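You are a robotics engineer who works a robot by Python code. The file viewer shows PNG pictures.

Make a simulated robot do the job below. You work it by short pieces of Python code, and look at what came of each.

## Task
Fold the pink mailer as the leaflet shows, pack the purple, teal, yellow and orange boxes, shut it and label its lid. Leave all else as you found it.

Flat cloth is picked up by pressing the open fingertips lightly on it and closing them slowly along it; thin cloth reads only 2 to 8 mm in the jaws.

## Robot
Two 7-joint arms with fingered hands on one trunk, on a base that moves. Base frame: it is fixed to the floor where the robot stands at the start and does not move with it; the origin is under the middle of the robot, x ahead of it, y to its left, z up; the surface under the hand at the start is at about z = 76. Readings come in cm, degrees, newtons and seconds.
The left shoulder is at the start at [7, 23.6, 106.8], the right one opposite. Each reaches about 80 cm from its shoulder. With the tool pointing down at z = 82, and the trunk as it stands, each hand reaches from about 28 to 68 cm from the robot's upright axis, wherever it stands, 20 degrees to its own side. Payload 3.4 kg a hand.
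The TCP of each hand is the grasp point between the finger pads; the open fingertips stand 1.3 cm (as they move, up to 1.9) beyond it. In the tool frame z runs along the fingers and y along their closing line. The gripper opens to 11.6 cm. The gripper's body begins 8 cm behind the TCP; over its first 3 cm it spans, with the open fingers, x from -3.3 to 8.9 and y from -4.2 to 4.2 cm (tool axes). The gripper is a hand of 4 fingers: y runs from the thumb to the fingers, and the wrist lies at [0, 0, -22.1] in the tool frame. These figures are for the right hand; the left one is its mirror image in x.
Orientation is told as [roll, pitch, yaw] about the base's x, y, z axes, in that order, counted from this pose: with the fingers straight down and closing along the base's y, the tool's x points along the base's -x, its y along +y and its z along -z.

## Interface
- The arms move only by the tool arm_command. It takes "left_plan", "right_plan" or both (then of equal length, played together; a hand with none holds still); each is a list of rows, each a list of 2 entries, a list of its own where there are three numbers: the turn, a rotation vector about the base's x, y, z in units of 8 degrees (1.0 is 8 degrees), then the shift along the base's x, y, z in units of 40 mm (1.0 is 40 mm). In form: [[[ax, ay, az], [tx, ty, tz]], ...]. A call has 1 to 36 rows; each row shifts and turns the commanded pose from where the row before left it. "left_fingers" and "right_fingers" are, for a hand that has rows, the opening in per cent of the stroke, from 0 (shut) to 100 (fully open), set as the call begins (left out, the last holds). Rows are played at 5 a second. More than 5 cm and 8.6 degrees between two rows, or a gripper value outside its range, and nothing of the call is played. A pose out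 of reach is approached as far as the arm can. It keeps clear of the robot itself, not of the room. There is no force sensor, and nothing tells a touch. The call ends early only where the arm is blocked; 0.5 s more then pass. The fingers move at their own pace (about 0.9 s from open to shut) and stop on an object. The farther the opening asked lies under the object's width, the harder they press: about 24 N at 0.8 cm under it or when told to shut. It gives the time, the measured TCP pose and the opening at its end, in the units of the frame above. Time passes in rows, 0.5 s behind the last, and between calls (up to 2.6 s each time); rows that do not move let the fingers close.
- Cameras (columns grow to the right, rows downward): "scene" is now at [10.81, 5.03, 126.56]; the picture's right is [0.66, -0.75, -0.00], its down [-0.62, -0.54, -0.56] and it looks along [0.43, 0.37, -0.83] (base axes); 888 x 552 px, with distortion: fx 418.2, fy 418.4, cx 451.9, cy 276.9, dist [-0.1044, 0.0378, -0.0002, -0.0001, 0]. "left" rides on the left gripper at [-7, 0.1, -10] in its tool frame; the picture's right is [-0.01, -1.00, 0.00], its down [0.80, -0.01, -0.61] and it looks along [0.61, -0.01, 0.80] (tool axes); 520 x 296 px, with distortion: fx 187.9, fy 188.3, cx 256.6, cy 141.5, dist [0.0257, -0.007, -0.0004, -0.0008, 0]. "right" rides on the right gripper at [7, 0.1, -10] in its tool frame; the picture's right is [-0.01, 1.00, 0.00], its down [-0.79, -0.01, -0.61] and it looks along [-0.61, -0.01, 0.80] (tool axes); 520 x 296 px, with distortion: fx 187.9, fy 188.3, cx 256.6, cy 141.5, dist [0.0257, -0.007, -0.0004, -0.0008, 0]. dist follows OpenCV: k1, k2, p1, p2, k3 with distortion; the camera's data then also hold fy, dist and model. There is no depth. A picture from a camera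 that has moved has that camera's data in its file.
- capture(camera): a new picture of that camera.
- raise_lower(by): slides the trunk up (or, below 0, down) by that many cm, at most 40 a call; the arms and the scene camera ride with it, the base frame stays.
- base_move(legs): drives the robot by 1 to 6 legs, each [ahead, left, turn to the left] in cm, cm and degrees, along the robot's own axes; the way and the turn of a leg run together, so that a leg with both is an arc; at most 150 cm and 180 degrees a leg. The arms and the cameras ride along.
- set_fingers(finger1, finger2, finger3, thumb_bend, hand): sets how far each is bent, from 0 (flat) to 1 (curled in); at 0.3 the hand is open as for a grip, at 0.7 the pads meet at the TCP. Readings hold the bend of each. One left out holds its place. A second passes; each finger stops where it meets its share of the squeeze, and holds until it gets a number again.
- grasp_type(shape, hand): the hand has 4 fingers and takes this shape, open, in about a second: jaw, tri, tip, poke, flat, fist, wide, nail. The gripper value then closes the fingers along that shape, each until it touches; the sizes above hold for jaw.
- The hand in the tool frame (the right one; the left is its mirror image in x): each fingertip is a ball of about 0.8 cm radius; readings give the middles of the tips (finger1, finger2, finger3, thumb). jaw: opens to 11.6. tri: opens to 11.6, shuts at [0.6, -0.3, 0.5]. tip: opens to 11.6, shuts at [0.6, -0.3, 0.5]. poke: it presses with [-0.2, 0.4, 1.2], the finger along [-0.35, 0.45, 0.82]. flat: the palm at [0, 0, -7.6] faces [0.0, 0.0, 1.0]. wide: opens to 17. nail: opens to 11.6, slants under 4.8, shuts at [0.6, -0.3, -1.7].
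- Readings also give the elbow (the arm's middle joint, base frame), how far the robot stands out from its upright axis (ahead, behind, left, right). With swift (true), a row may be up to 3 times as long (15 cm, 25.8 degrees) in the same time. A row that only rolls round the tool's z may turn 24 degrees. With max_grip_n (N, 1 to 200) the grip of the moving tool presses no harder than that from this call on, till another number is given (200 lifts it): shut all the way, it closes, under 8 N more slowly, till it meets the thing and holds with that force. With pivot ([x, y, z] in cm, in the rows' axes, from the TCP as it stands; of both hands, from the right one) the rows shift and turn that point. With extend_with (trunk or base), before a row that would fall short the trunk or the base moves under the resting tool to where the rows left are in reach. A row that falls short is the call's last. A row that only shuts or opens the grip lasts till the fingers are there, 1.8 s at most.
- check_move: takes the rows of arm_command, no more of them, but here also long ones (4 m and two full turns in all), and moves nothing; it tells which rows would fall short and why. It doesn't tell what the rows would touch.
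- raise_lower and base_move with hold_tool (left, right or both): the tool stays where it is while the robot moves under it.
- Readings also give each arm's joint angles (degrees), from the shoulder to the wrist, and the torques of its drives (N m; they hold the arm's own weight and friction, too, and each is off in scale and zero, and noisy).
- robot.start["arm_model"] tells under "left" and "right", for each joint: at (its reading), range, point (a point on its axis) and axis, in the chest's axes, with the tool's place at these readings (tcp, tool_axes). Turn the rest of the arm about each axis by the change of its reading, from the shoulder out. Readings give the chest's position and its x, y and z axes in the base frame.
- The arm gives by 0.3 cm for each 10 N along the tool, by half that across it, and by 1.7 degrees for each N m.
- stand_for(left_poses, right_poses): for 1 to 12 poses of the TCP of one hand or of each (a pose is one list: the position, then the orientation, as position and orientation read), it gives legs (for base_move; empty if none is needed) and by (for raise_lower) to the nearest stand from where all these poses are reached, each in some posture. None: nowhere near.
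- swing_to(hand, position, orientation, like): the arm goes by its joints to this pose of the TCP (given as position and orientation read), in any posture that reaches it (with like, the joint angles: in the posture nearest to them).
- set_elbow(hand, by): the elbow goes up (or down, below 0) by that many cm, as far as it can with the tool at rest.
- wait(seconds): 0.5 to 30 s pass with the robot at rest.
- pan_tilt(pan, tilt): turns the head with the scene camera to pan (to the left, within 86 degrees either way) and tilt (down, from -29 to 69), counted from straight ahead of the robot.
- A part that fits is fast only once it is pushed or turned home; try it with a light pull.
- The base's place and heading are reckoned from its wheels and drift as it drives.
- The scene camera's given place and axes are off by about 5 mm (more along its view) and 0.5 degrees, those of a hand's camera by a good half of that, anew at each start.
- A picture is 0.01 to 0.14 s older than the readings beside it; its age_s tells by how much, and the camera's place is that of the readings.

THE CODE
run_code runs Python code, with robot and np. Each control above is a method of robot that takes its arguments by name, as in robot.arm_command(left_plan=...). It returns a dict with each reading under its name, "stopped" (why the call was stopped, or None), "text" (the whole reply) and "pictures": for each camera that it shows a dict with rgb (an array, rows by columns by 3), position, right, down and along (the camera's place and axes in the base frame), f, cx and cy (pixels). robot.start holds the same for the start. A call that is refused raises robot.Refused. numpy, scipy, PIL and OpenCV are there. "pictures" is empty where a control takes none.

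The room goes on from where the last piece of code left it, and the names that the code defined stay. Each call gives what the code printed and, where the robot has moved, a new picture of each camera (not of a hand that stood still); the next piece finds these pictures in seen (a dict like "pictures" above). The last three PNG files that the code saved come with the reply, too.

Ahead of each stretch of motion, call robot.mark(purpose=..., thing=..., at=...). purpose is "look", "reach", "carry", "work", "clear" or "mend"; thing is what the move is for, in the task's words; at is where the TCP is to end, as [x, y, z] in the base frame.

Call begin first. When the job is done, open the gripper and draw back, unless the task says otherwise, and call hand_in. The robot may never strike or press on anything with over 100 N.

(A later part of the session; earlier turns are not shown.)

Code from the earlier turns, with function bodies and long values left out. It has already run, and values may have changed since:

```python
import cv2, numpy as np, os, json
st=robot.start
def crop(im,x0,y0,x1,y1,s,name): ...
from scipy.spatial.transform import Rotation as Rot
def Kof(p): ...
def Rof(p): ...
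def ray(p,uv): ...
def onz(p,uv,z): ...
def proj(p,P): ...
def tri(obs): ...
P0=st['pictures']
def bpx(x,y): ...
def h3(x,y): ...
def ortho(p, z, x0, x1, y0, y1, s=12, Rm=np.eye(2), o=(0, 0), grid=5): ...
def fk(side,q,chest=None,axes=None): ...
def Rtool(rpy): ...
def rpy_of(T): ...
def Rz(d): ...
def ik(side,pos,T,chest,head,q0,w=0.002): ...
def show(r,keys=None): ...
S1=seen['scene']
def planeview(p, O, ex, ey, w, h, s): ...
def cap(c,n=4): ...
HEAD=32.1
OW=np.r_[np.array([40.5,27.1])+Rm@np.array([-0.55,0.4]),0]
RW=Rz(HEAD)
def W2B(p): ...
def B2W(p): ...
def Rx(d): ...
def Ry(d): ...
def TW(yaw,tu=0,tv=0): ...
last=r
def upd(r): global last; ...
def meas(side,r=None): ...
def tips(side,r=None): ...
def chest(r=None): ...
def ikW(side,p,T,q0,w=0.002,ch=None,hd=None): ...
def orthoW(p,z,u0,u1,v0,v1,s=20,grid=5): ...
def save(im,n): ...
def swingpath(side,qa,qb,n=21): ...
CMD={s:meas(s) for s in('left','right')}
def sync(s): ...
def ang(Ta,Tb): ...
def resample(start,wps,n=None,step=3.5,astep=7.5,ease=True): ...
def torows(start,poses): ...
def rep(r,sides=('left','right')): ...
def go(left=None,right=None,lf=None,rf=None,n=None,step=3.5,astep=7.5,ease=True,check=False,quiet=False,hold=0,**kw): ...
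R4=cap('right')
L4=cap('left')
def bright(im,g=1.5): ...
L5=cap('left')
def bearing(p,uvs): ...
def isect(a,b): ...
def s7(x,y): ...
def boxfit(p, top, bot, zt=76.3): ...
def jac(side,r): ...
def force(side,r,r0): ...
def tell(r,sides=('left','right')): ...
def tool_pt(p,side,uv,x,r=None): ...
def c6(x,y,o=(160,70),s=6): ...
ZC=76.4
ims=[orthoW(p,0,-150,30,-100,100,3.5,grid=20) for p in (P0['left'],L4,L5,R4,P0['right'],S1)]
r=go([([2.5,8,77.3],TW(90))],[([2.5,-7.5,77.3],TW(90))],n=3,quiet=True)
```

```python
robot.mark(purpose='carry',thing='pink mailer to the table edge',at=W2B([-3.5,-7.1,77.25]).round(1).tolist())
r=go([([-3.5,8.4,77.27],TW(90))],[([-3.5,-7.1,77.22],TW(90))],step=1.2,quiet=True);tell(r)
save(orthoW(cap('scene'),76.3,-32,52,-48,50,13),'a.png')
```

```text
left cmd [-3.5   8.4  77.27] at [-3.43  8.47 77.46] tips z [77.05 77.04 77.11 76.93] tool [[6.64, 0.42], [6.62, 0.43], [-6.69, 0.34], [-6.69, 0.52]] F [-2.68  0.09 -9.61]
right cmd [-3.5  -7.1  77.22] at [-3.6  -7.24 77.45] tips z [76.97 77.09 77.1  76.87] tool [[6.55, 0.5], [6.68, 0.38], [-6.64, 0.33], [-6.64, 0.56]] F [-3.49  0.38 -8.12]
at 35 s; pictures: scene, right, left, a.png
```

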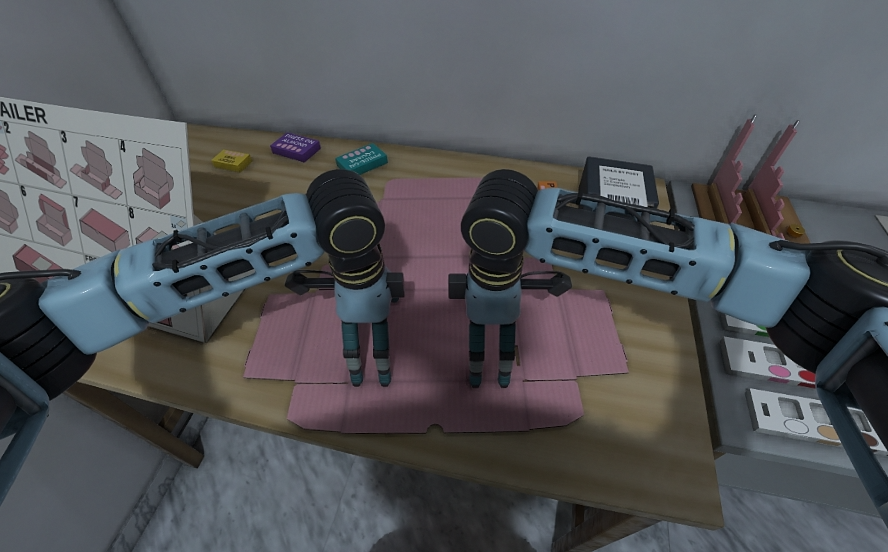

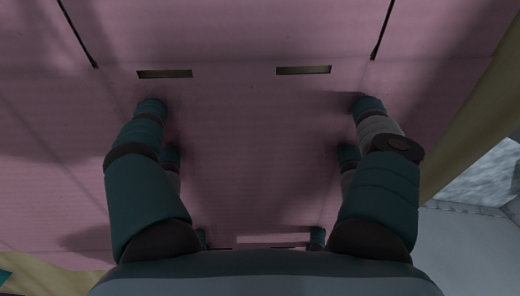

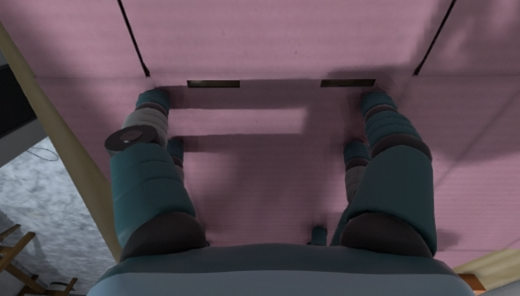

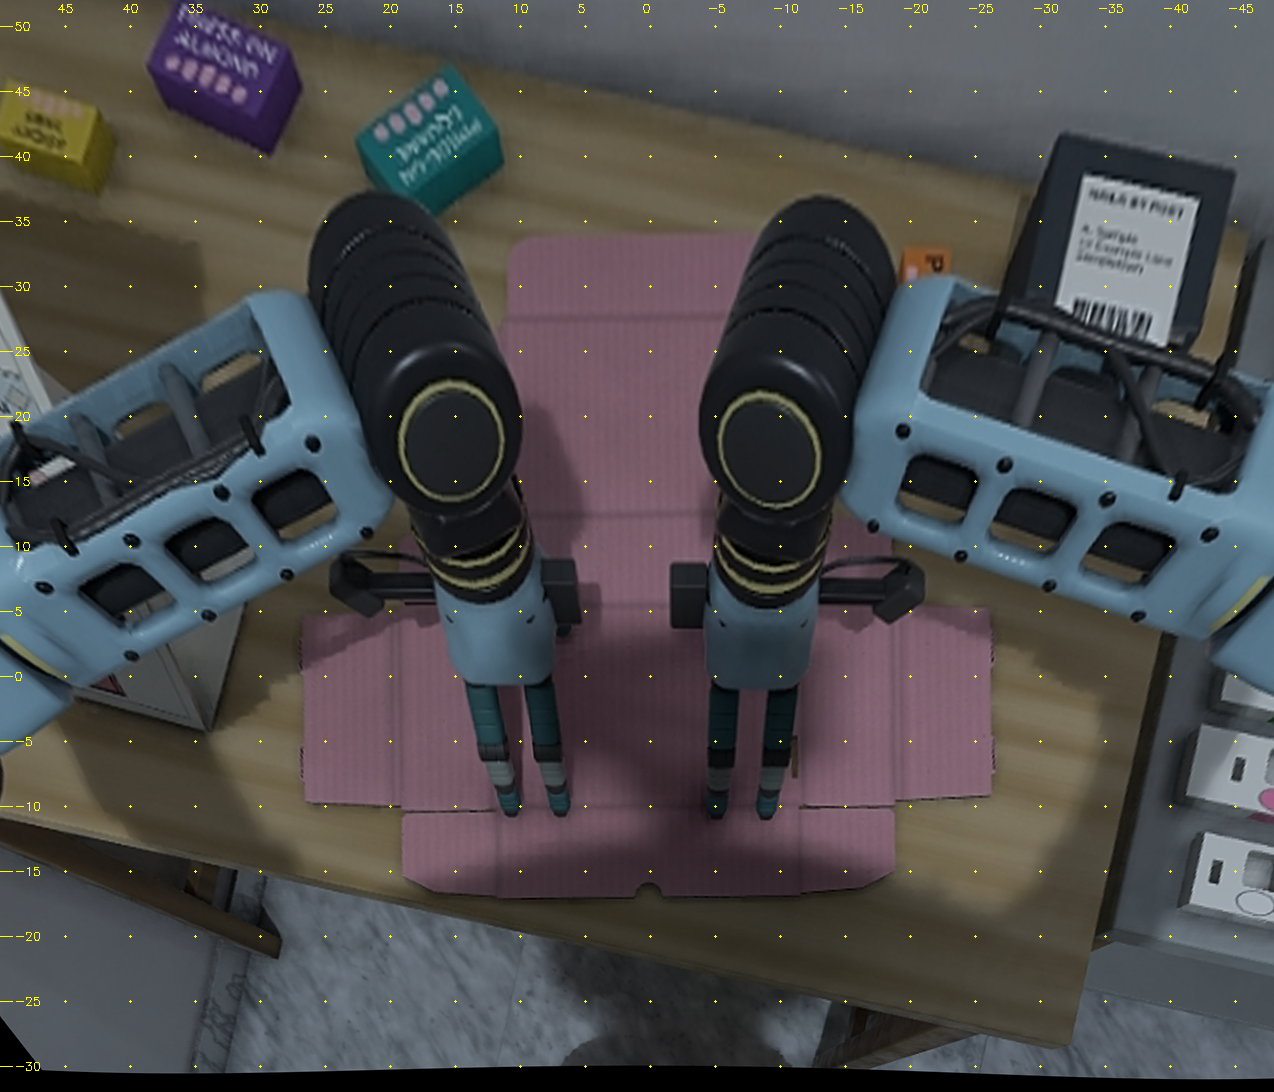

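```python
robot.mark(purpose='mend',thing='pink mailer: firmer hold',at=W2B([1,-7.1,76.85]).round(1).tolist())
r=go([([-3,8.4,78.2],TW(90)),([1,8.4,78.2],TW(90)),([1,8.4,76.85],TW(90))],[([-3,-7.1,78.2],TW(90)),([1,-7.1,78.2],TW(90)),([1,-7.1,76.85],TW(90))],n=6,quiet=True);tell(r)
robot.mark(purpose='carry',thing='pink mailer to the table edge',at=W2B([-3,-7.1,76.85]).round(1).tolist())
r=go([([-3,8.6,76.85],TW(90))],[([-3,-6.9,76.85],TW(90))],step=1.0,quiet=True);tell(r)
save(orthoW(cap('scene'),76.3,-32,52,-48,50,13),'a.png')
```

```text
left cmd [ 1.    8.4  76.85] at [ 0.92  8.26 77.41] tips z [76.99 77.01 76.96 76.92] tool [[6.64, 0.42], [6.79, 0.4], [-6.62, 0.45], [-6.56, 0.49]] F [  1.61  -1.8  -11.53]
right cmd [ 1.   -7.1  76.85] at [ 0.92 -6.95 77.32] tips z [76.85 76.98 76.85 76.77] tool [[6.77, 0.46], [6.65, 0.33], [-6.63, 0.48], [-6.64, 0.56]] F [  2.24   3.77 -13.02]
left cmd [-3.    8.6  76.85] at [-2.78  8.4  77.32] tips z [76.91 76.83 76.86 76.93] tool [[6.64, 0.42], [6.76, 0.5], [-6.62, 0.45], [-6.64, 0.38]] F [ -3.68   0.84 -13.6 ]
right cmd [-3.   -6.9  76.85] at [-2.89 -6.86 77.36] tips z [76.85 76.87 76.91 76.92] tool [[6.6, 0.51], [6.6, 0.49], [-6.64, 0.45], [-6.71, 0.44]] F [ -6.09  -1.31 -12.58]
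at 39 s; pictures: scene, right, left, a.png
```

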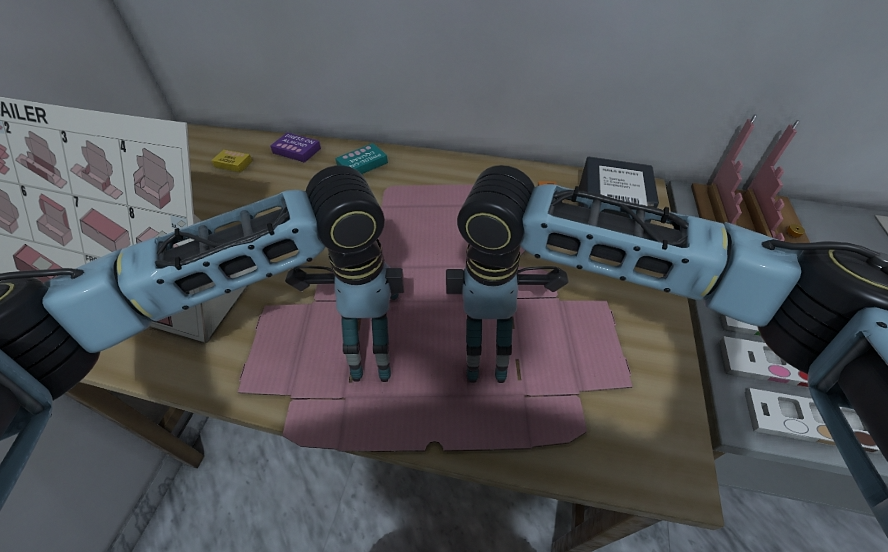

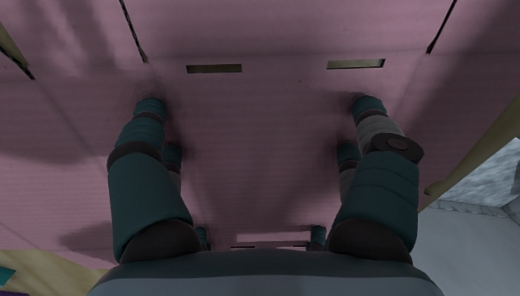

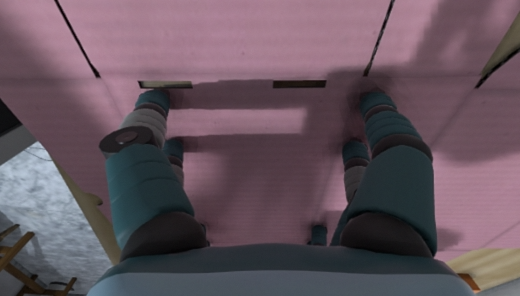

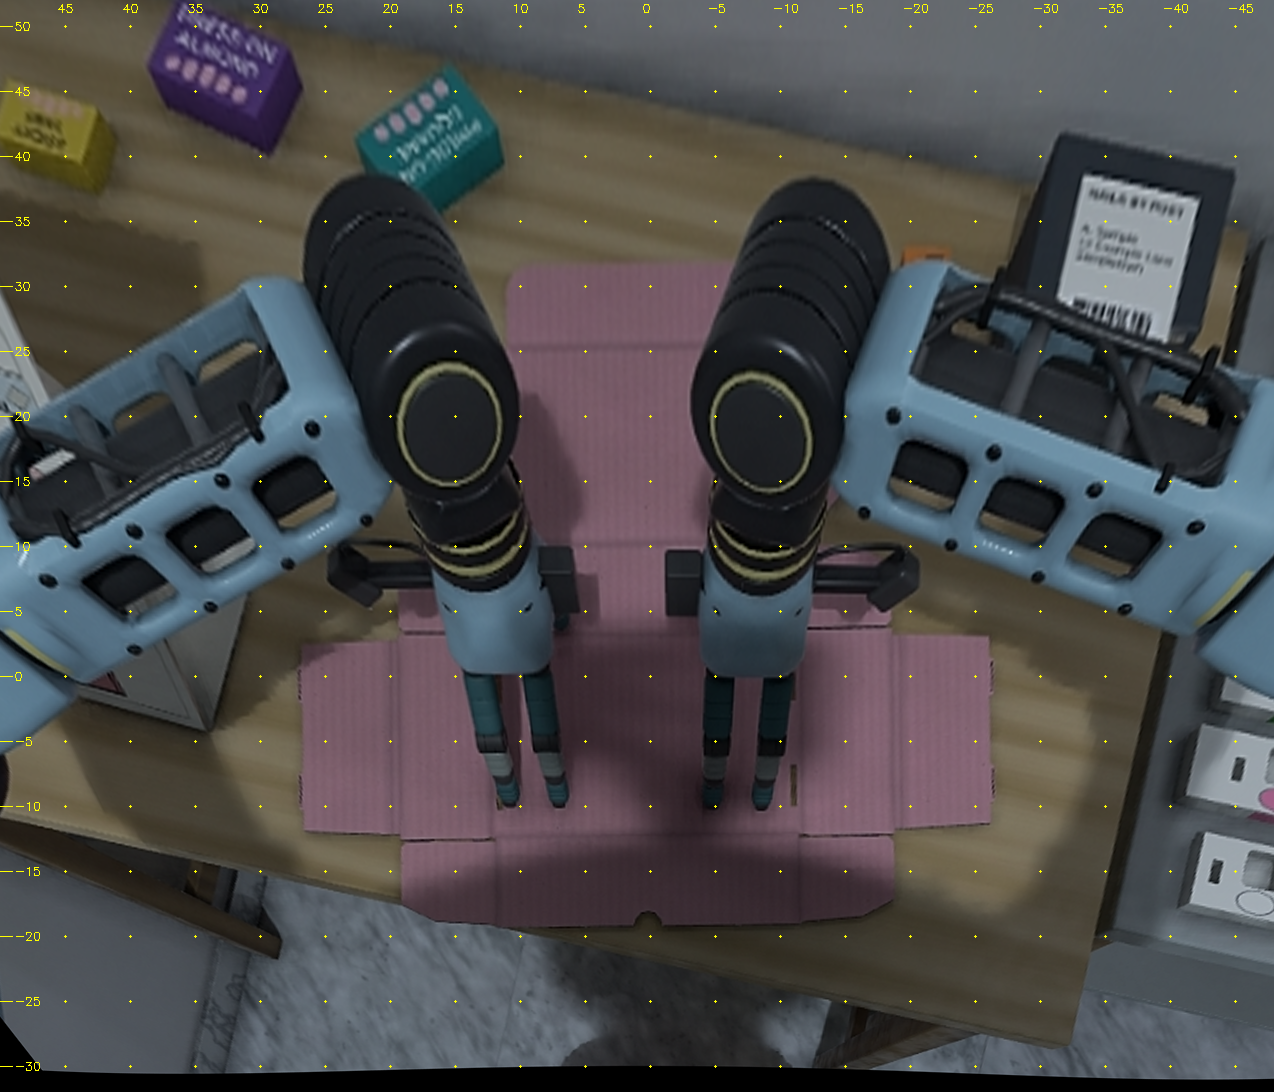

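```python
# far tips: tool y=-6.6 -> +u ; lean so that they are the lowest
Tt=TW(90,-2)
off=Tt@np.array([0,-6.62,0.47]);print(off)
ztip=76.05+0.8-0.22
def tcp_for(tip,T,tool): return np.array(tip,float)-T@np.array(tool,float)
fl=[0,-6.62,0.47]
Lp=lambda u,z,v=22.7: (tcp_for([u,v,z],Tt,fl),Tt)
robot.mark(purpose='reach',thing='back edges of the side flaps',at=W2B(Lp(4.3,ztip,-22.5)[0]).round(1).tolist())
r=go([([-3,9,78.6],TW(90)),Lp(4.0,78.3),Lp(4.0,77.4)],[([-3,-7.5,78.6],TW(90)),Lp(4.6,78.3,-22.5),Lp(4.6,77.4,-22.5)],step=3,quiet=True);r0=r
r=go([Lp(3.8,ztip)],[Lp(4.4,ztip,-22.5)],n=2,quiet=True);tell(r)
robot.mark(purpose='carry',thing='pink mailer to the table edge',at=W2B(Lp(0.6,ztip,-22.5)[0]).round(1).tolist())
r=go([Lp(1.05,ztip)],[Lp(0.6,ztip,-22.5)],step=1,quiet=True);tell(r)
save(orthoW(cap('scene'),76.3,-32,52,-48,50,13),'a.png')
```

```text
[ 6.6 -0.  -0.7]
left cmd [-2.8  22.7  77.33] at [-2.63 22.58 77.49] tips z [77.28 77.2  76.78 76.76] tool [[6.64, 0.42], [6.76, 0.5], [-6.64, 0.5], [-6.58, 0.53]] F [-0.85  0.61 -1.87]
right cmd [ -2.2  -22.5   77.33] at [ -2.14 -22.49  77.32] tips z [77.11 77.03 76.72 76.75] tool [[6.58, 0.42], [6.6, 0.49], [-6.57, 0.39], [-6.53, 0.37]] F [-0.57 -0.    0.66]
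left cmd [-5.55 22.7  77.33] at [-5.45 22.58 77.4 ] tips z [77.19 77.11 76.86 76.77] tool [[6.64, 0.42], [6.76, 0.5], [-6.7, 0.33], [-6.61, 0.43]] F [-1.16  0.18 -3.52]
right cmd [ -6.   -22.5   77.33] at [ -6.07 -22.34  77.51] tips z [77.35 77.27 76.84 76.71] tool [[6.58, 0.42], [6.6, 0.49], [-6.48, 0.42], [-6.57, 0.55]] F [-1.53 -1.08 -2.13]
at 44 s; pictures: scene, right, left, a.png
```

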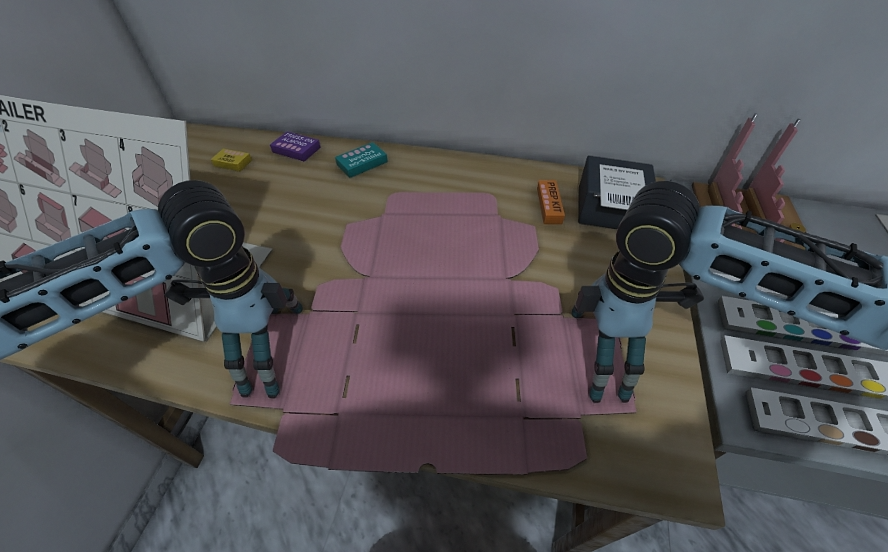

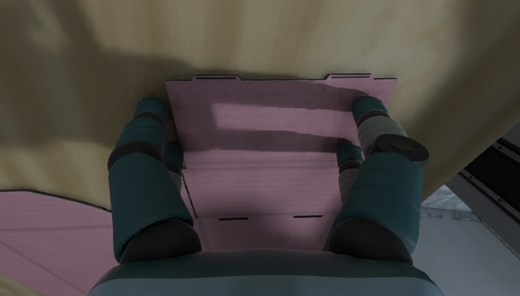

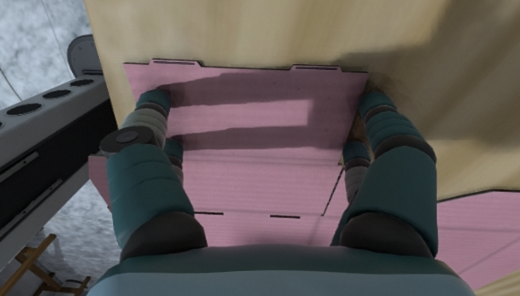

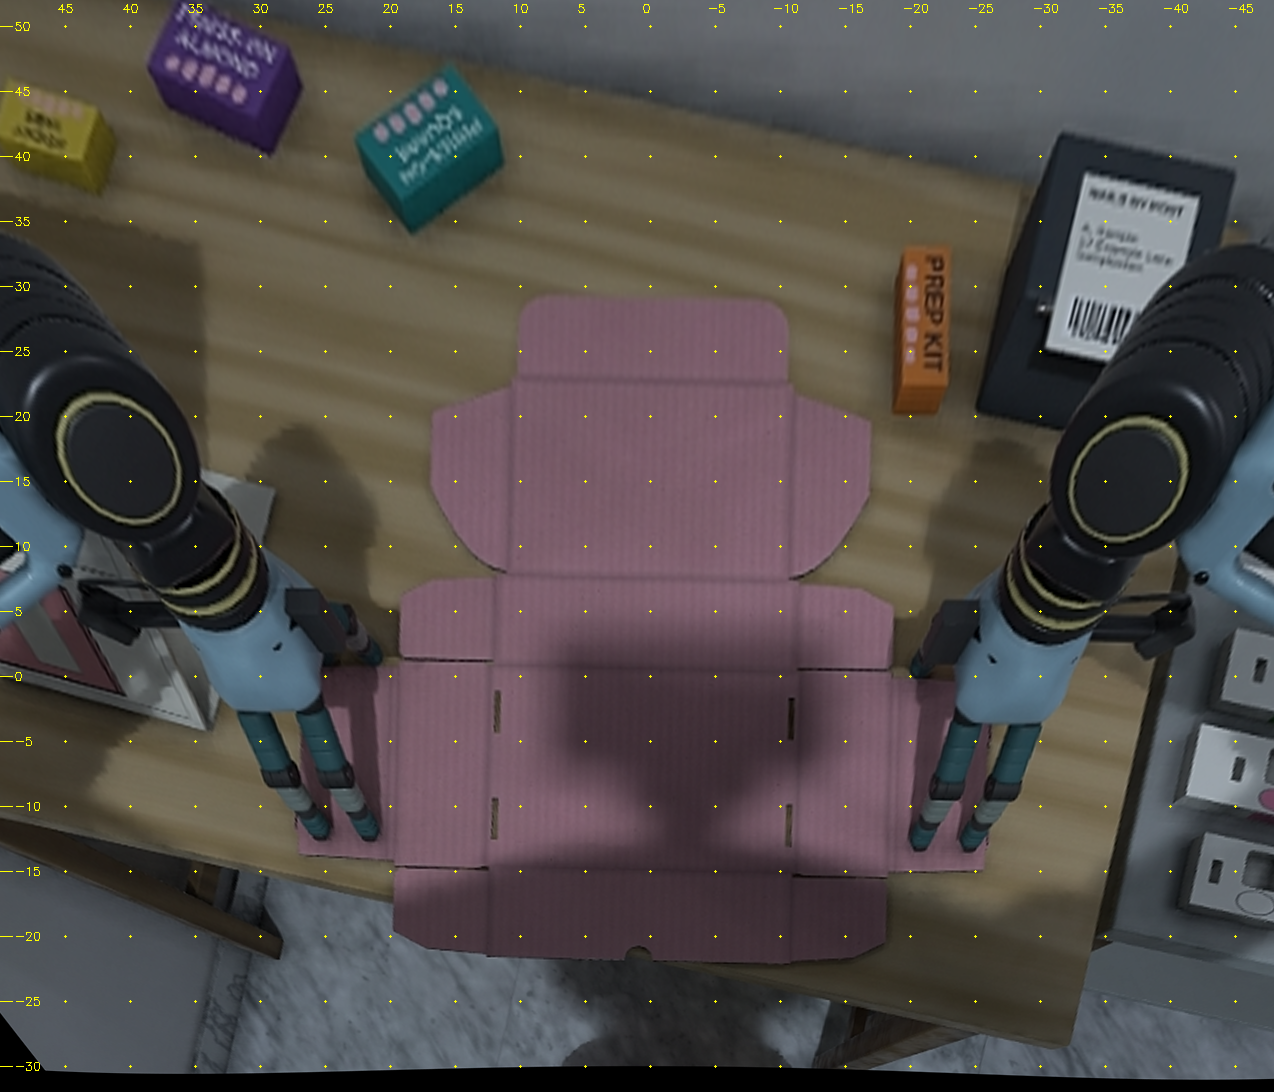

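```python
def robotW(r=None):
    r=r or last;x,y,h=r['robot x, y, heading'];return B2W([x,y,0])[:2],h-HEAD
def leg_to(pW,hW):
    p,h=robotW();d=Rz(-h)[:2,:2]@(np.array(pW)-p);th=hW-h
    s=1 if abs(th)<1e-6 else np.sin(np.radians(th/2))/np.radians(th/2)
    l=Rz(-th/2)[:2,:2]@d/s;return [float(l[0]),float(l[1]),float(th)]
p,h=robotW();c0=np.array([-7.2,0.55]);c1=np.array([-16.5,0.4]);dth=-11.1
tgt=c1+Rz(dth)[:2,:2]@(p-c0);leg=leg_to(tgt,h+dth);print(p,h,tgt,leg)
rp=c1+Rz(dth)[:2,:2]@(CMD['right'][0][:2]-c0)
robot.mark(purpose='carry',thing='pink mailer to the table edge',at=W2B([rp[0],rp[1],77.3]).round(1).tolist())
def drive(legs,**kw):
    "base move; the commanded poses ride along"
    p0,h0=robotW();r=upd(robot.base_move(legs=legs,**kw));p1,h1=robotW();R=Rz(h1-h0)
    for s in CMD:
        if kw.get('hold_tool') in (s,'both'): continue
        CMD[s]=(np.r_[p1,0]+R@(CMD[s][0]-np.r_[p0,0]),R@CMD[s][1])
    return r
r=drive([leg]);print(r['stopped'],robotW());tell(r)
save(orthoW(cap('scene'),76.3,-42,42,-48,50,13),'a.png')
```

```text
[-48.52  -1.93] -0.6000000000000014 [-57.53   5.92] [-9.808702476126191, 6.853132057517794, -11.1]
None (array([-57.16,   6.33]), -12.400000000000002)
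left cmd [-10.05  21.65  77.33] at [-10.44  21.26  77.35] tips z [77.13 77.05 76.67 76.72] tool [[6.64, 0.42], [6.76, 0.5], [-6.61, 0.48], [-6.6, 0.44]] F [-0.93  0.78 -3.69]
right cmd [-19.74 -22.5   77.33] at [-20.21 -22.7   77.37] tips z [77.19 77.12 76.56 76.72] tool [[6.58, 0.42], [6.6, 0.49], [-6.63, 0.56], [-6.62, 0.41]] F [-0.51 -0.76 -1.49]
at 45 s; pictures: scene, right, left, a.png
```

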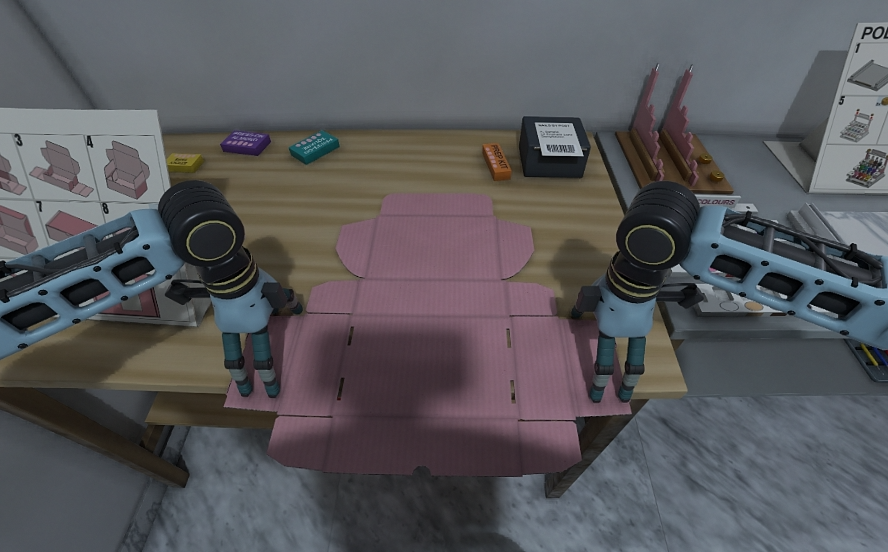

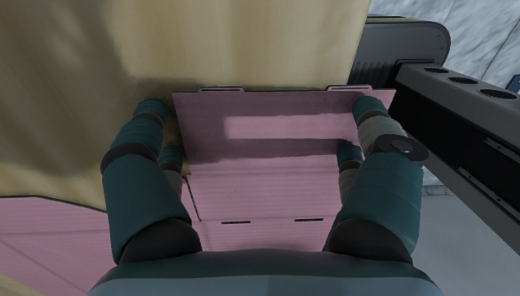

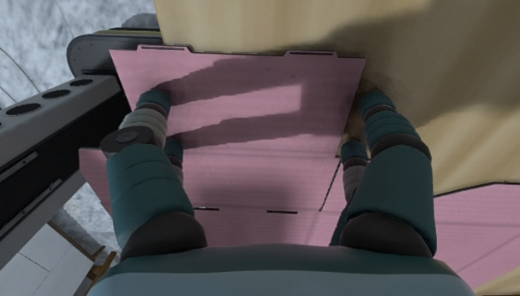

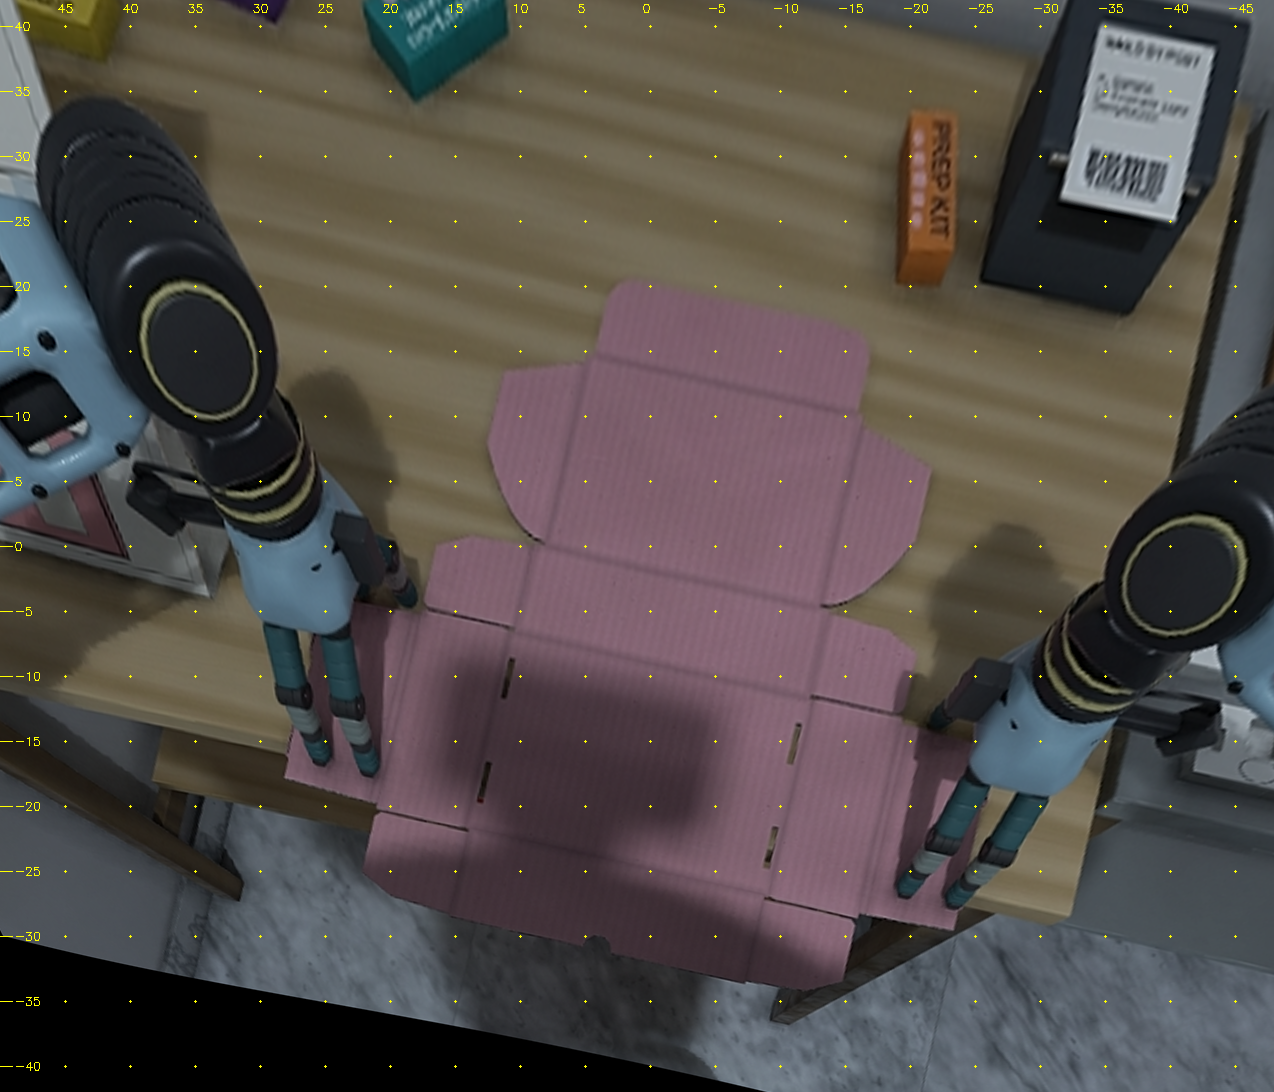

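```python
ITEMS={'yellow':(W2B([40.29,44.98,76.05]),32.1-17.2),'purple':(W2B([44.63,31.96,76.05]),32.1-24.4),'teal':(W2B([39.01,16.55,76.05]),32.1-53)}
def reframe(u,v,dh):
    global OW,RW,HEAD
    B={s:(W2B(CMD[s][0]),RW@CMD[s][1]) for s in CMD}
    OW=W2B([u,v,0]);HEAD+=dh;RW=Rz(HEAD)
    for s in CMD: CMD[s]=(B2W(B[s][0]),RW.T@B[s][1])
reframe(-16.75,0.87,-12.9)
for s in CMD:
    p,T=meas(s);print(s,CMD[s][0],p,ang(T,CMD[s][1]))
ZT=76.03;ZC=76.27
HW,HD=11.65,7.72
def hinge(p,ax,a):
    R=Rot.from_rotvec(np.array(ax,float)*np.radians(a)).as_matrix();M=np.eye(4);M[:3,:3]=R;M[:3,3]=np.array(p)-R@np.array(p);return M
DEF=dict(x=0,y=0,h=0,tip=0,front=0,back=0,lid=0,tuck=0,eFL=0,eFR=0,eBL=0,eBR=0,wL=0,wR=0,oL=0,oR=0,sL=0,sR=0,iL=0,iR=0)
def model(**k):
    a=dict(DEF);a.update(k);out={}
    M0=np.eye(4);M0[:3,:3]=Rz(a['h']);M0[:3,3]=[a['x'],a['y'],ZC-0.1]
    M0=M0@hinge([HD,0,0],[0,1,0],a['tip'])
    def put(n,M,pts): out[n]=(np.c_[np.array(pts,float),np.zeros(len(pts)),np.ones(len(pts))]@M.T)[:,:3]
    put('base',M0,[(-HD,HW),(-HD,-HW),(HD,-HW),(HD,HW)])
    Mf=M0@hinge([-HD,0,0],[0,1,0],a['front']);put('front',Mf,[(-HD,11.5),(-HD-6.8,11.5),(-HD-6.8,-11.5),(-HD,-11.5)])
    Mb=M0@hinge([HD,0,0],[0,-1,0],a['back']);put('back',Mb,[(HD,11.5),(HD+7.1,11.5),(HD+7.1,-11.5),(HD,-11.5)])
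    Ml=Mb@hinge([HD+7.1,0,0],[0,-1,0],a['lid']);put('lid',Ml,[(HD+7.1,10.9),(HD+22.1,10.9),(HD+22.1,-10.9),(HD+7.1,-10.9)])
    Mt=Ml@hinge([HD+22.1,0,0],[0,-1,0],a['tuck']);put('tuck',Mt,[(HD+22.1,10.3),(HD+26.9,10.3),(HD+28.4,8.6),(HD+28.4,-8.6),(HD+26.9,-10.3),(HD+22.1,-10.3)])
    for n,s in(('L',1),('R',-1)):
        put('eF'+n,Mf@hinge([0,11.5*s,0],[s,0,0],a['eF'+n]),[(-HD-0.25,11.5*s),(-HD-0.25,18.8*s),(-HD-5.3,18.8*s),(-HD-6.45,16.4*s),(-HD-6.6,11.5*s)])
        put('eB'+n,Mb@hinge([0,11.5*s,0],[s,0,0],a['eB'+n]),[(HD+0.25,11.5*s),(HD+0.25,18.8*s),(HD+5.4,18.8*s),(HD+6.6,16.4*s),(HD+6.8,11.5*s)])
        put('w'+n,Ml@hinge([0,10.9*s,0],[s,0,0],a['w'+n]),[(HD+7.3,10.9*s),(HD+8.0,12.8*s),(HD+10.6,15.1*s),(HD+14.4,16.8*s),(HD+19.3,16.8*s),(HD+21.3,10.9*s)])
        Mo=M0@hinge([0,HW*s,0],[s,0,0],a['o'+n]);put('o'+n,Mo,[(-HD-0.1,HW*s),(-HD-0.1,(HW+7.15)*s),(HD+0.1,(HW+7.15)*s),(HD+0.1,HW*s)])
        Ms=Mo@hinge([0,(HW+7.15)*s,0],[s,0,0],a['s'+n]);Mi=Ms@hinge([0,(HW+7.8)*s,0],[s,0,0],a['i'+n])
        put('i'+n,Mi,[(-7.3,(HW+7.8)*s),(-7.3,(HW+14.5)*s),(7.3,(HW+14.5)*s),(7.3,(HW+7.8)*s)])
    return out
def overlay(p,m,s=2,box=None,g=1.3,extra=None):
    im=cv2.resize(bright(p['rgb'],g),None,fx=s,fy=s,interpolation=cv2.INTER_CUBIC)
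    for n,P in m.items():
        Q=np.concatenate([np.linspace(P[i],P[(i+1)%len(P)],12) for i in range(len(P))]);Qb=Q@RW.T+OW
        c=(Qb-p['position'])@Rof(p).T;ok=(c[:,2]>1)&((c[:,0]**2+c[:,1]**2)<3*c[:,2]**2)
        uv=(proj(p,Qb)+0.5)*s-0.5
        for i in range(len(uv)-1):
            if ok[i] and ok[i+1] and i%2==0: cv2.line(im,tuple((uv[i]*8).round().astype(int)),tuple((uv[i+1]*8).round().astype(int)),(0,255,0),1,cv2.LINE_AA,3)
    if box: im=im[box[1]*s:box[3]*s,box[0]*s:box[2]*s]
    return im
S8=cap('scene');L8=cap('left');R8=cap('right')
save(overlay(S8,model(),3,(210,170,660,500)),'a.png')
save(np.vstack([overlay(L8,model()),overlay(R8,model())]),'b.png')
for uv in [(60,388),(200,392),(660,396),(686,396)]: print(B2W(onz(S8,uv,ZT)))
print(robotW())
```

```text
left [ 1.89 21.75 77.33] [ 1.6  21.28 77.35] 0.33158346142615486
right [  2.31 -23.45  77.33] [  1.89 -23.75  77.37] 0.14142134726243114
[-5.38 50.92 76.03]
[-5.15 30.47 76.03]
[ -4.6  -31.04  76.03]
[ -4.64 -34.64  76.03]
(array([-40.6,  -3.7]), 0.49999999999999645)
at 45 s; pictures: a.png, b.png
```

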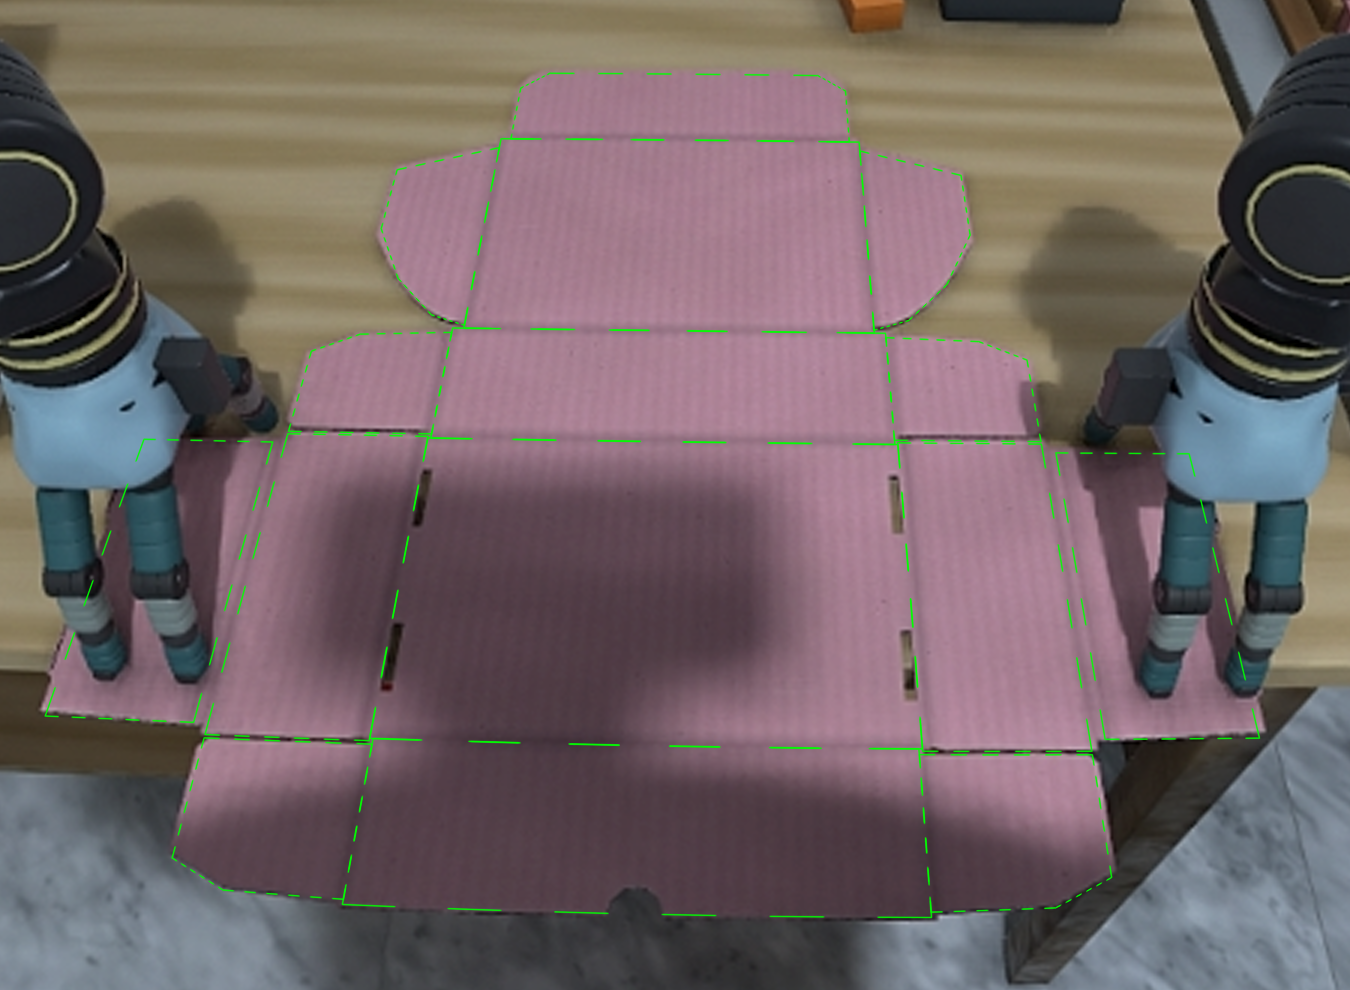

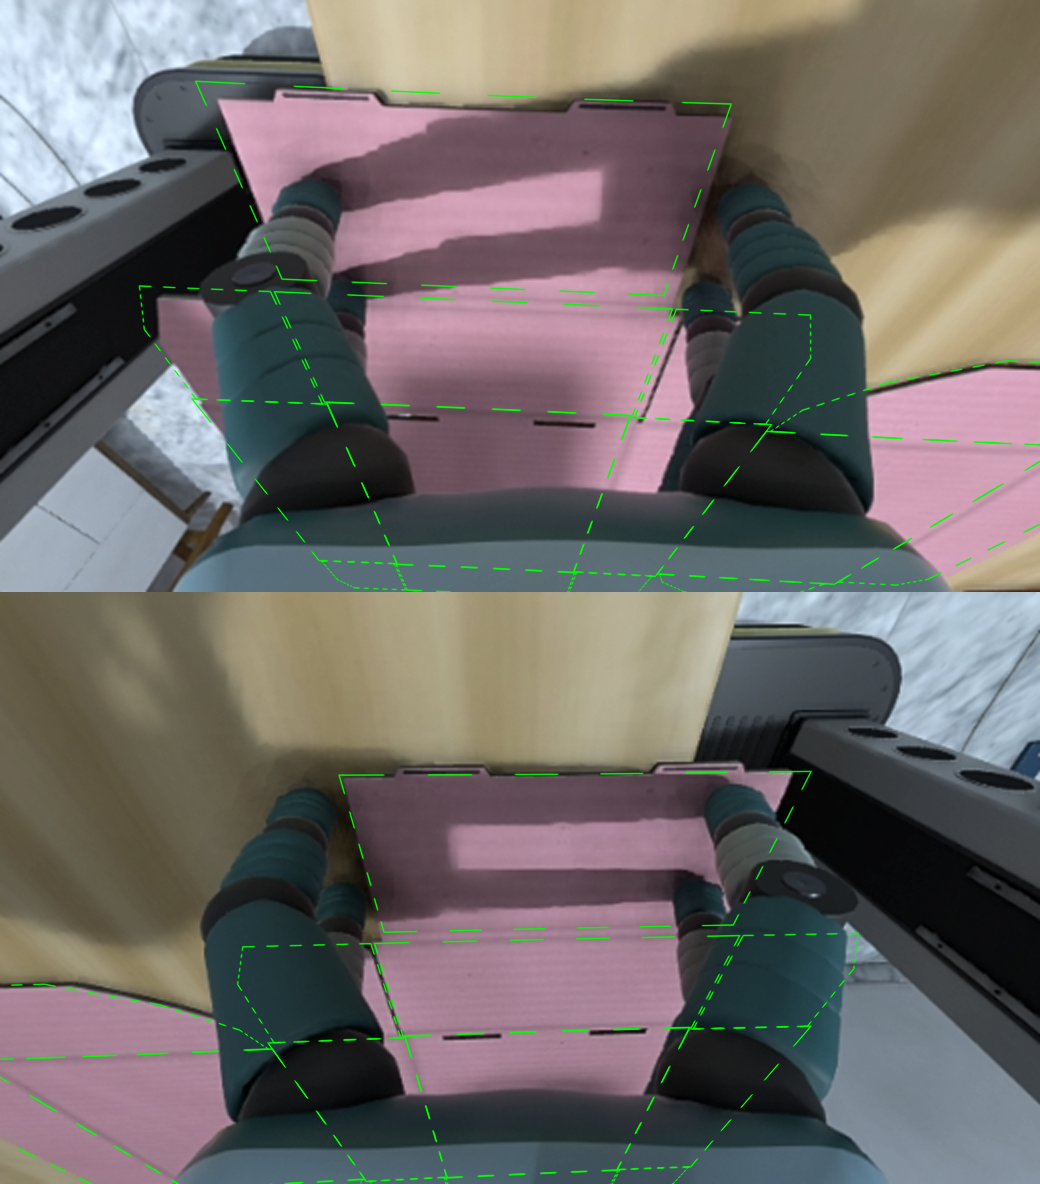

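```python
def trunk(by,**kw):
    z0=last['chest position'][2];r=upd(robot.raise_lower(by=by,**kw));dz=r['chest position'][2]-z0
    for s in CMD:
        if kw.get('hold_tool') in (s,'both'): continue
        CMD[s]=(CMD[s][0]+[0,0,by],CMD[s][1])
    return r
robot.mark(purpose='clear',thing='pink mailer',at=W2B(CMD['right'][0]+[0,0,10]).round(1).tolist())
r=trunk(10);rep(r)
HK=[0,3.0,-1.7]
def hook(u,z,tilt,v=-6.5): T=TW(90,tilt);return (tcp_for([u,v,z],T,HK),T)
Lw=[([10,9,82],TW(90)),([11.9,7,78.6],TW(90))];Rw=[hook(-16.3,80,30),hook(-16.3,76.5,33)]
go(Lw,Rw+[hook(-16.3,74.45,33),hook(-13,74.45,33)],check=True)
```

```text
left pos [ 1.53 21.36 87.28] err [-0.36 -0.39 -0.05] aerr 0.1 open 11.55 bend [0.3, 0.29, 0.3, 0.26] 
   q [63.7, 61.1, -73.2, 112.8, 77.3, -90.1, -129.7] tq [10.92, 2.0, 4.74, 1.96, -0.06, 0.0, -0.03] elbow [-20.  42. 111.]
right pos [  1.95 -23.53  87.36] err [-0.36 -0.09  0.03] aerr 0.3 open 11.41 bend [0.3, 0.3, 0.29, 0.31] 
   q [71.9, 54.8, -82.6, 112.9, 79.3, -88.4, -122.7] tq [9.28, 0.94, 6.06, 1.07, -0.01, 0.01, 0.03] elbow [-16. -48. 111.]
left 11 every row is in reach
left fingertips at the last pose, as now bent (base frame): [[27.1, 28.7, 78.1], [28.3, 25.1, 78.1], [40.8, 29.5, 78.3], [39.6, 33.0, 78.2]]
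right 11 every row is in reach
right fingertips at the last pose, as now bent (base frame): [[13.6, 5.8, 70.8], [12.4, 9.4, 70.7], [23.0, 13.1, 77.9], [24.1, 9.4, 78.0]]
at 47 s; pictures: scene, right, left
```

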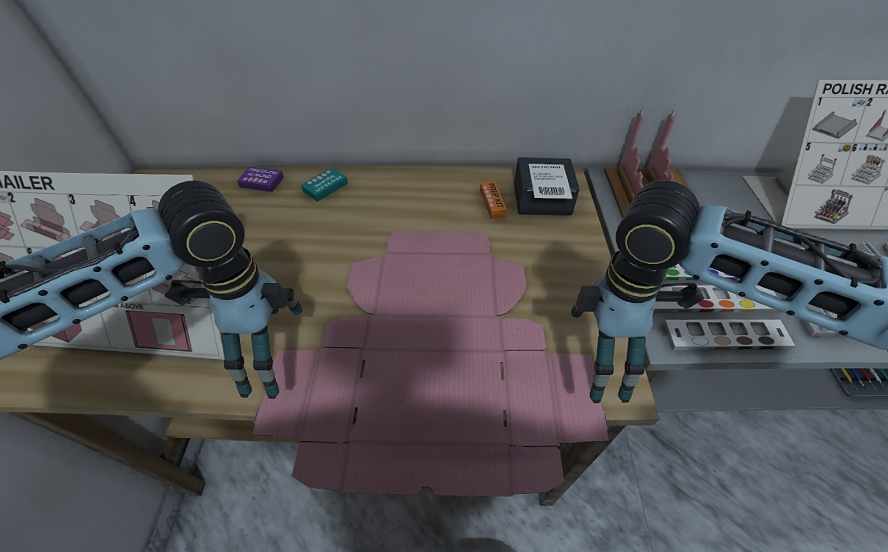

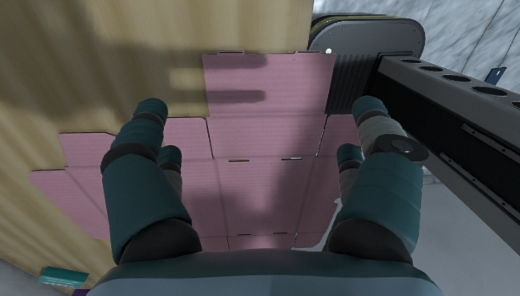

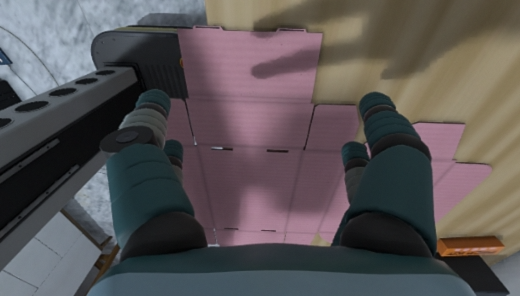

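```python
for s in CMD: CMD[s]=(np.r_[meas(s)[0][:2],CMD[s][0][2]],CMD[s][1])
robot.mark(purpose='reach',thing='back wall and front edge of the pink mailer',at=W2B(hook(-16.3,74.45,33)[0]).round(1).tolist())
r=go(Lw,Rw,lf=0,rf=38,quiet=True);r0=r
r=go([([11.9,7,77.3],TW(90))],[hook(-16.3,74.45,33)],n=3,quiet=True);tell(r);print(tips('right'));rep(r)
```

```text
left cmd [11.9  7.  77.3] at [11.87  6.91 77.75] tips z [77.26 77.13 77.25 77.26] tool [[2.9, 0.49], [2.97, 0.6], [-1.73, 0.49], [-2.34, 0.5]] F [ 1.16 -0.88 -9.45]
right cmd [-12.86  -6.5   74.66] at [-12.89  -6.53  74.71] tips z [74.55 74.53 77.39 77.4 ] tool [[2.65, -1.53], [2.72, -1.54], [-2.69, -1.44], [-2.75, -1.43]] F [-0.39 -0.35 -0.46]
[[-15.95  -8.53  74.55]
 [-16.01  -4.59  74.53]
 [-11.42  -4.65  77.39]
 [-11.36  -8.43  77.4 ]]
left pos [11.87  6.91 77.75] err [-0.03 -0.09  0.45] aerr 0.3 open 3.12 bend [0.55, 0.55, 0.63, 0.6] 
   q [62.8, 21.4, -79.2, 70.9, 65.7, -82.3, -131.9] tq [10.98, 0.23, 2.62, 1.84, -0.12, 0.32, 0.0] elbow [-10.  27. 105.]
right pos [-12.89  -6.53  74.71] err [-0.04 -0.03  0.05] aerr 0.2 open 4.43 bend [0.59, 0.59, 0.59, 0.48] 
   q [50.7, 19.9, -115.5, 123.2, 8.0, -98.2, -64.1] tq [6.36, -1.37, 3.33, 3.76, -0.32, -0.21, -0.02] elbow [-13. -34.  99.]
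at 51 s; pictures: scene, right, left
```

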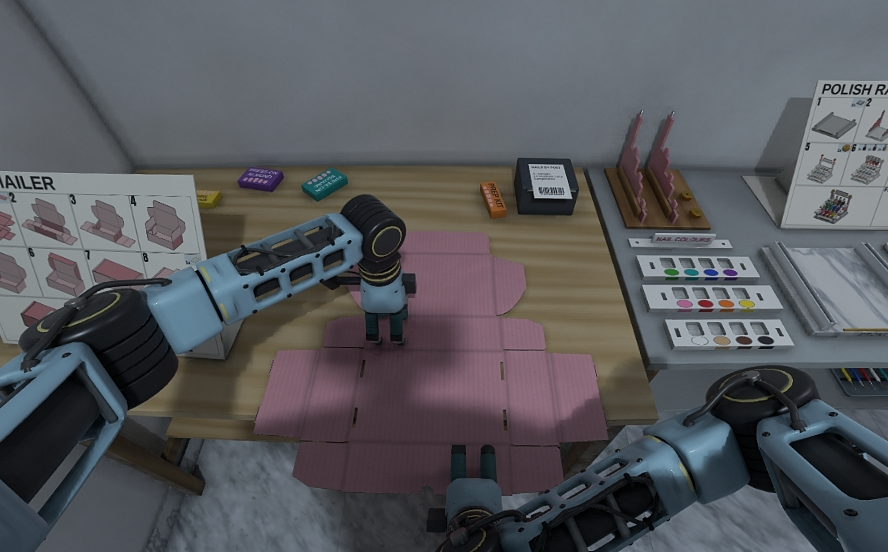

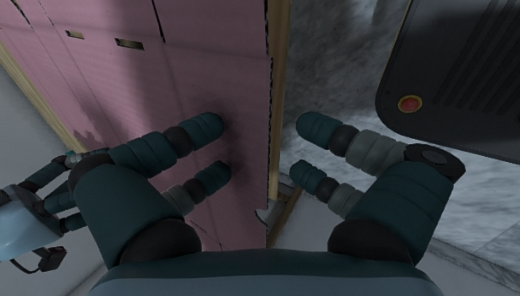

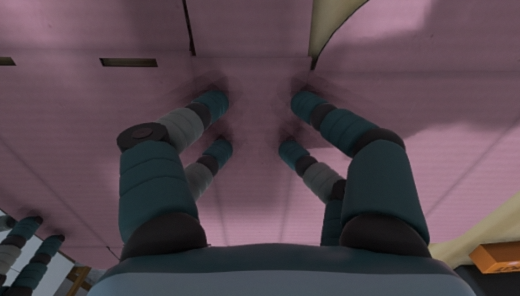

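```python
HK=[0,2.7,-1.52]
def backarc(th,r=20.6,d=1.0,tilt=None):
    c,s=np.cos(np.radians(th)),np.sin(np.radians(th))
    return hook(7.9-r*c-d*s,76.2+r*s-d*c,33-25*th/65 if tilt is None else tilt)
robot.mark(purpose='work',thing='back crease of the pink mailer',at=W2B(backarc(65)[0]).round(1).tolist())
r=go(None,[hook(-12.8,74.5,33)]+[backarc(t) for t in(3,10,20,30)],step=1.6,quiet=True);tell(r)
S9=cap('scene');L9=cap('left');R9=cap('right')
m=model(x=0.1,tip=30,back=30)
save(overlay(S9,m,3,(210,170,660,550)),'a.png')
save(np.vstack([overlay(L9,m),overlay(R9,m)]),'b.png')
```

```text
left cmd [11.9  7.  77.3] at [12.02  6.93 77.54] tips z [77.54 77.36 77.25 77.38] tool [[-0.16, 0.0], [0.19, 0.18], [-0.78, 0.3], [-1.25, 0.17]] F [-1.39  0.13 -8.31]
right cmd [-7.37 -6.5  85.21] at [-7.48 -6.68 85.27] tips z [85.72 85.67 87.6  87.61] tool [[2.65, -1.53], [2.76, -1.51], [-2.69, -1.44], [-2.75, -1.43]] F [ 2.79  0.12 -0.01]
at 54 s; pictures: scene, right, left, a.png, b.png
```

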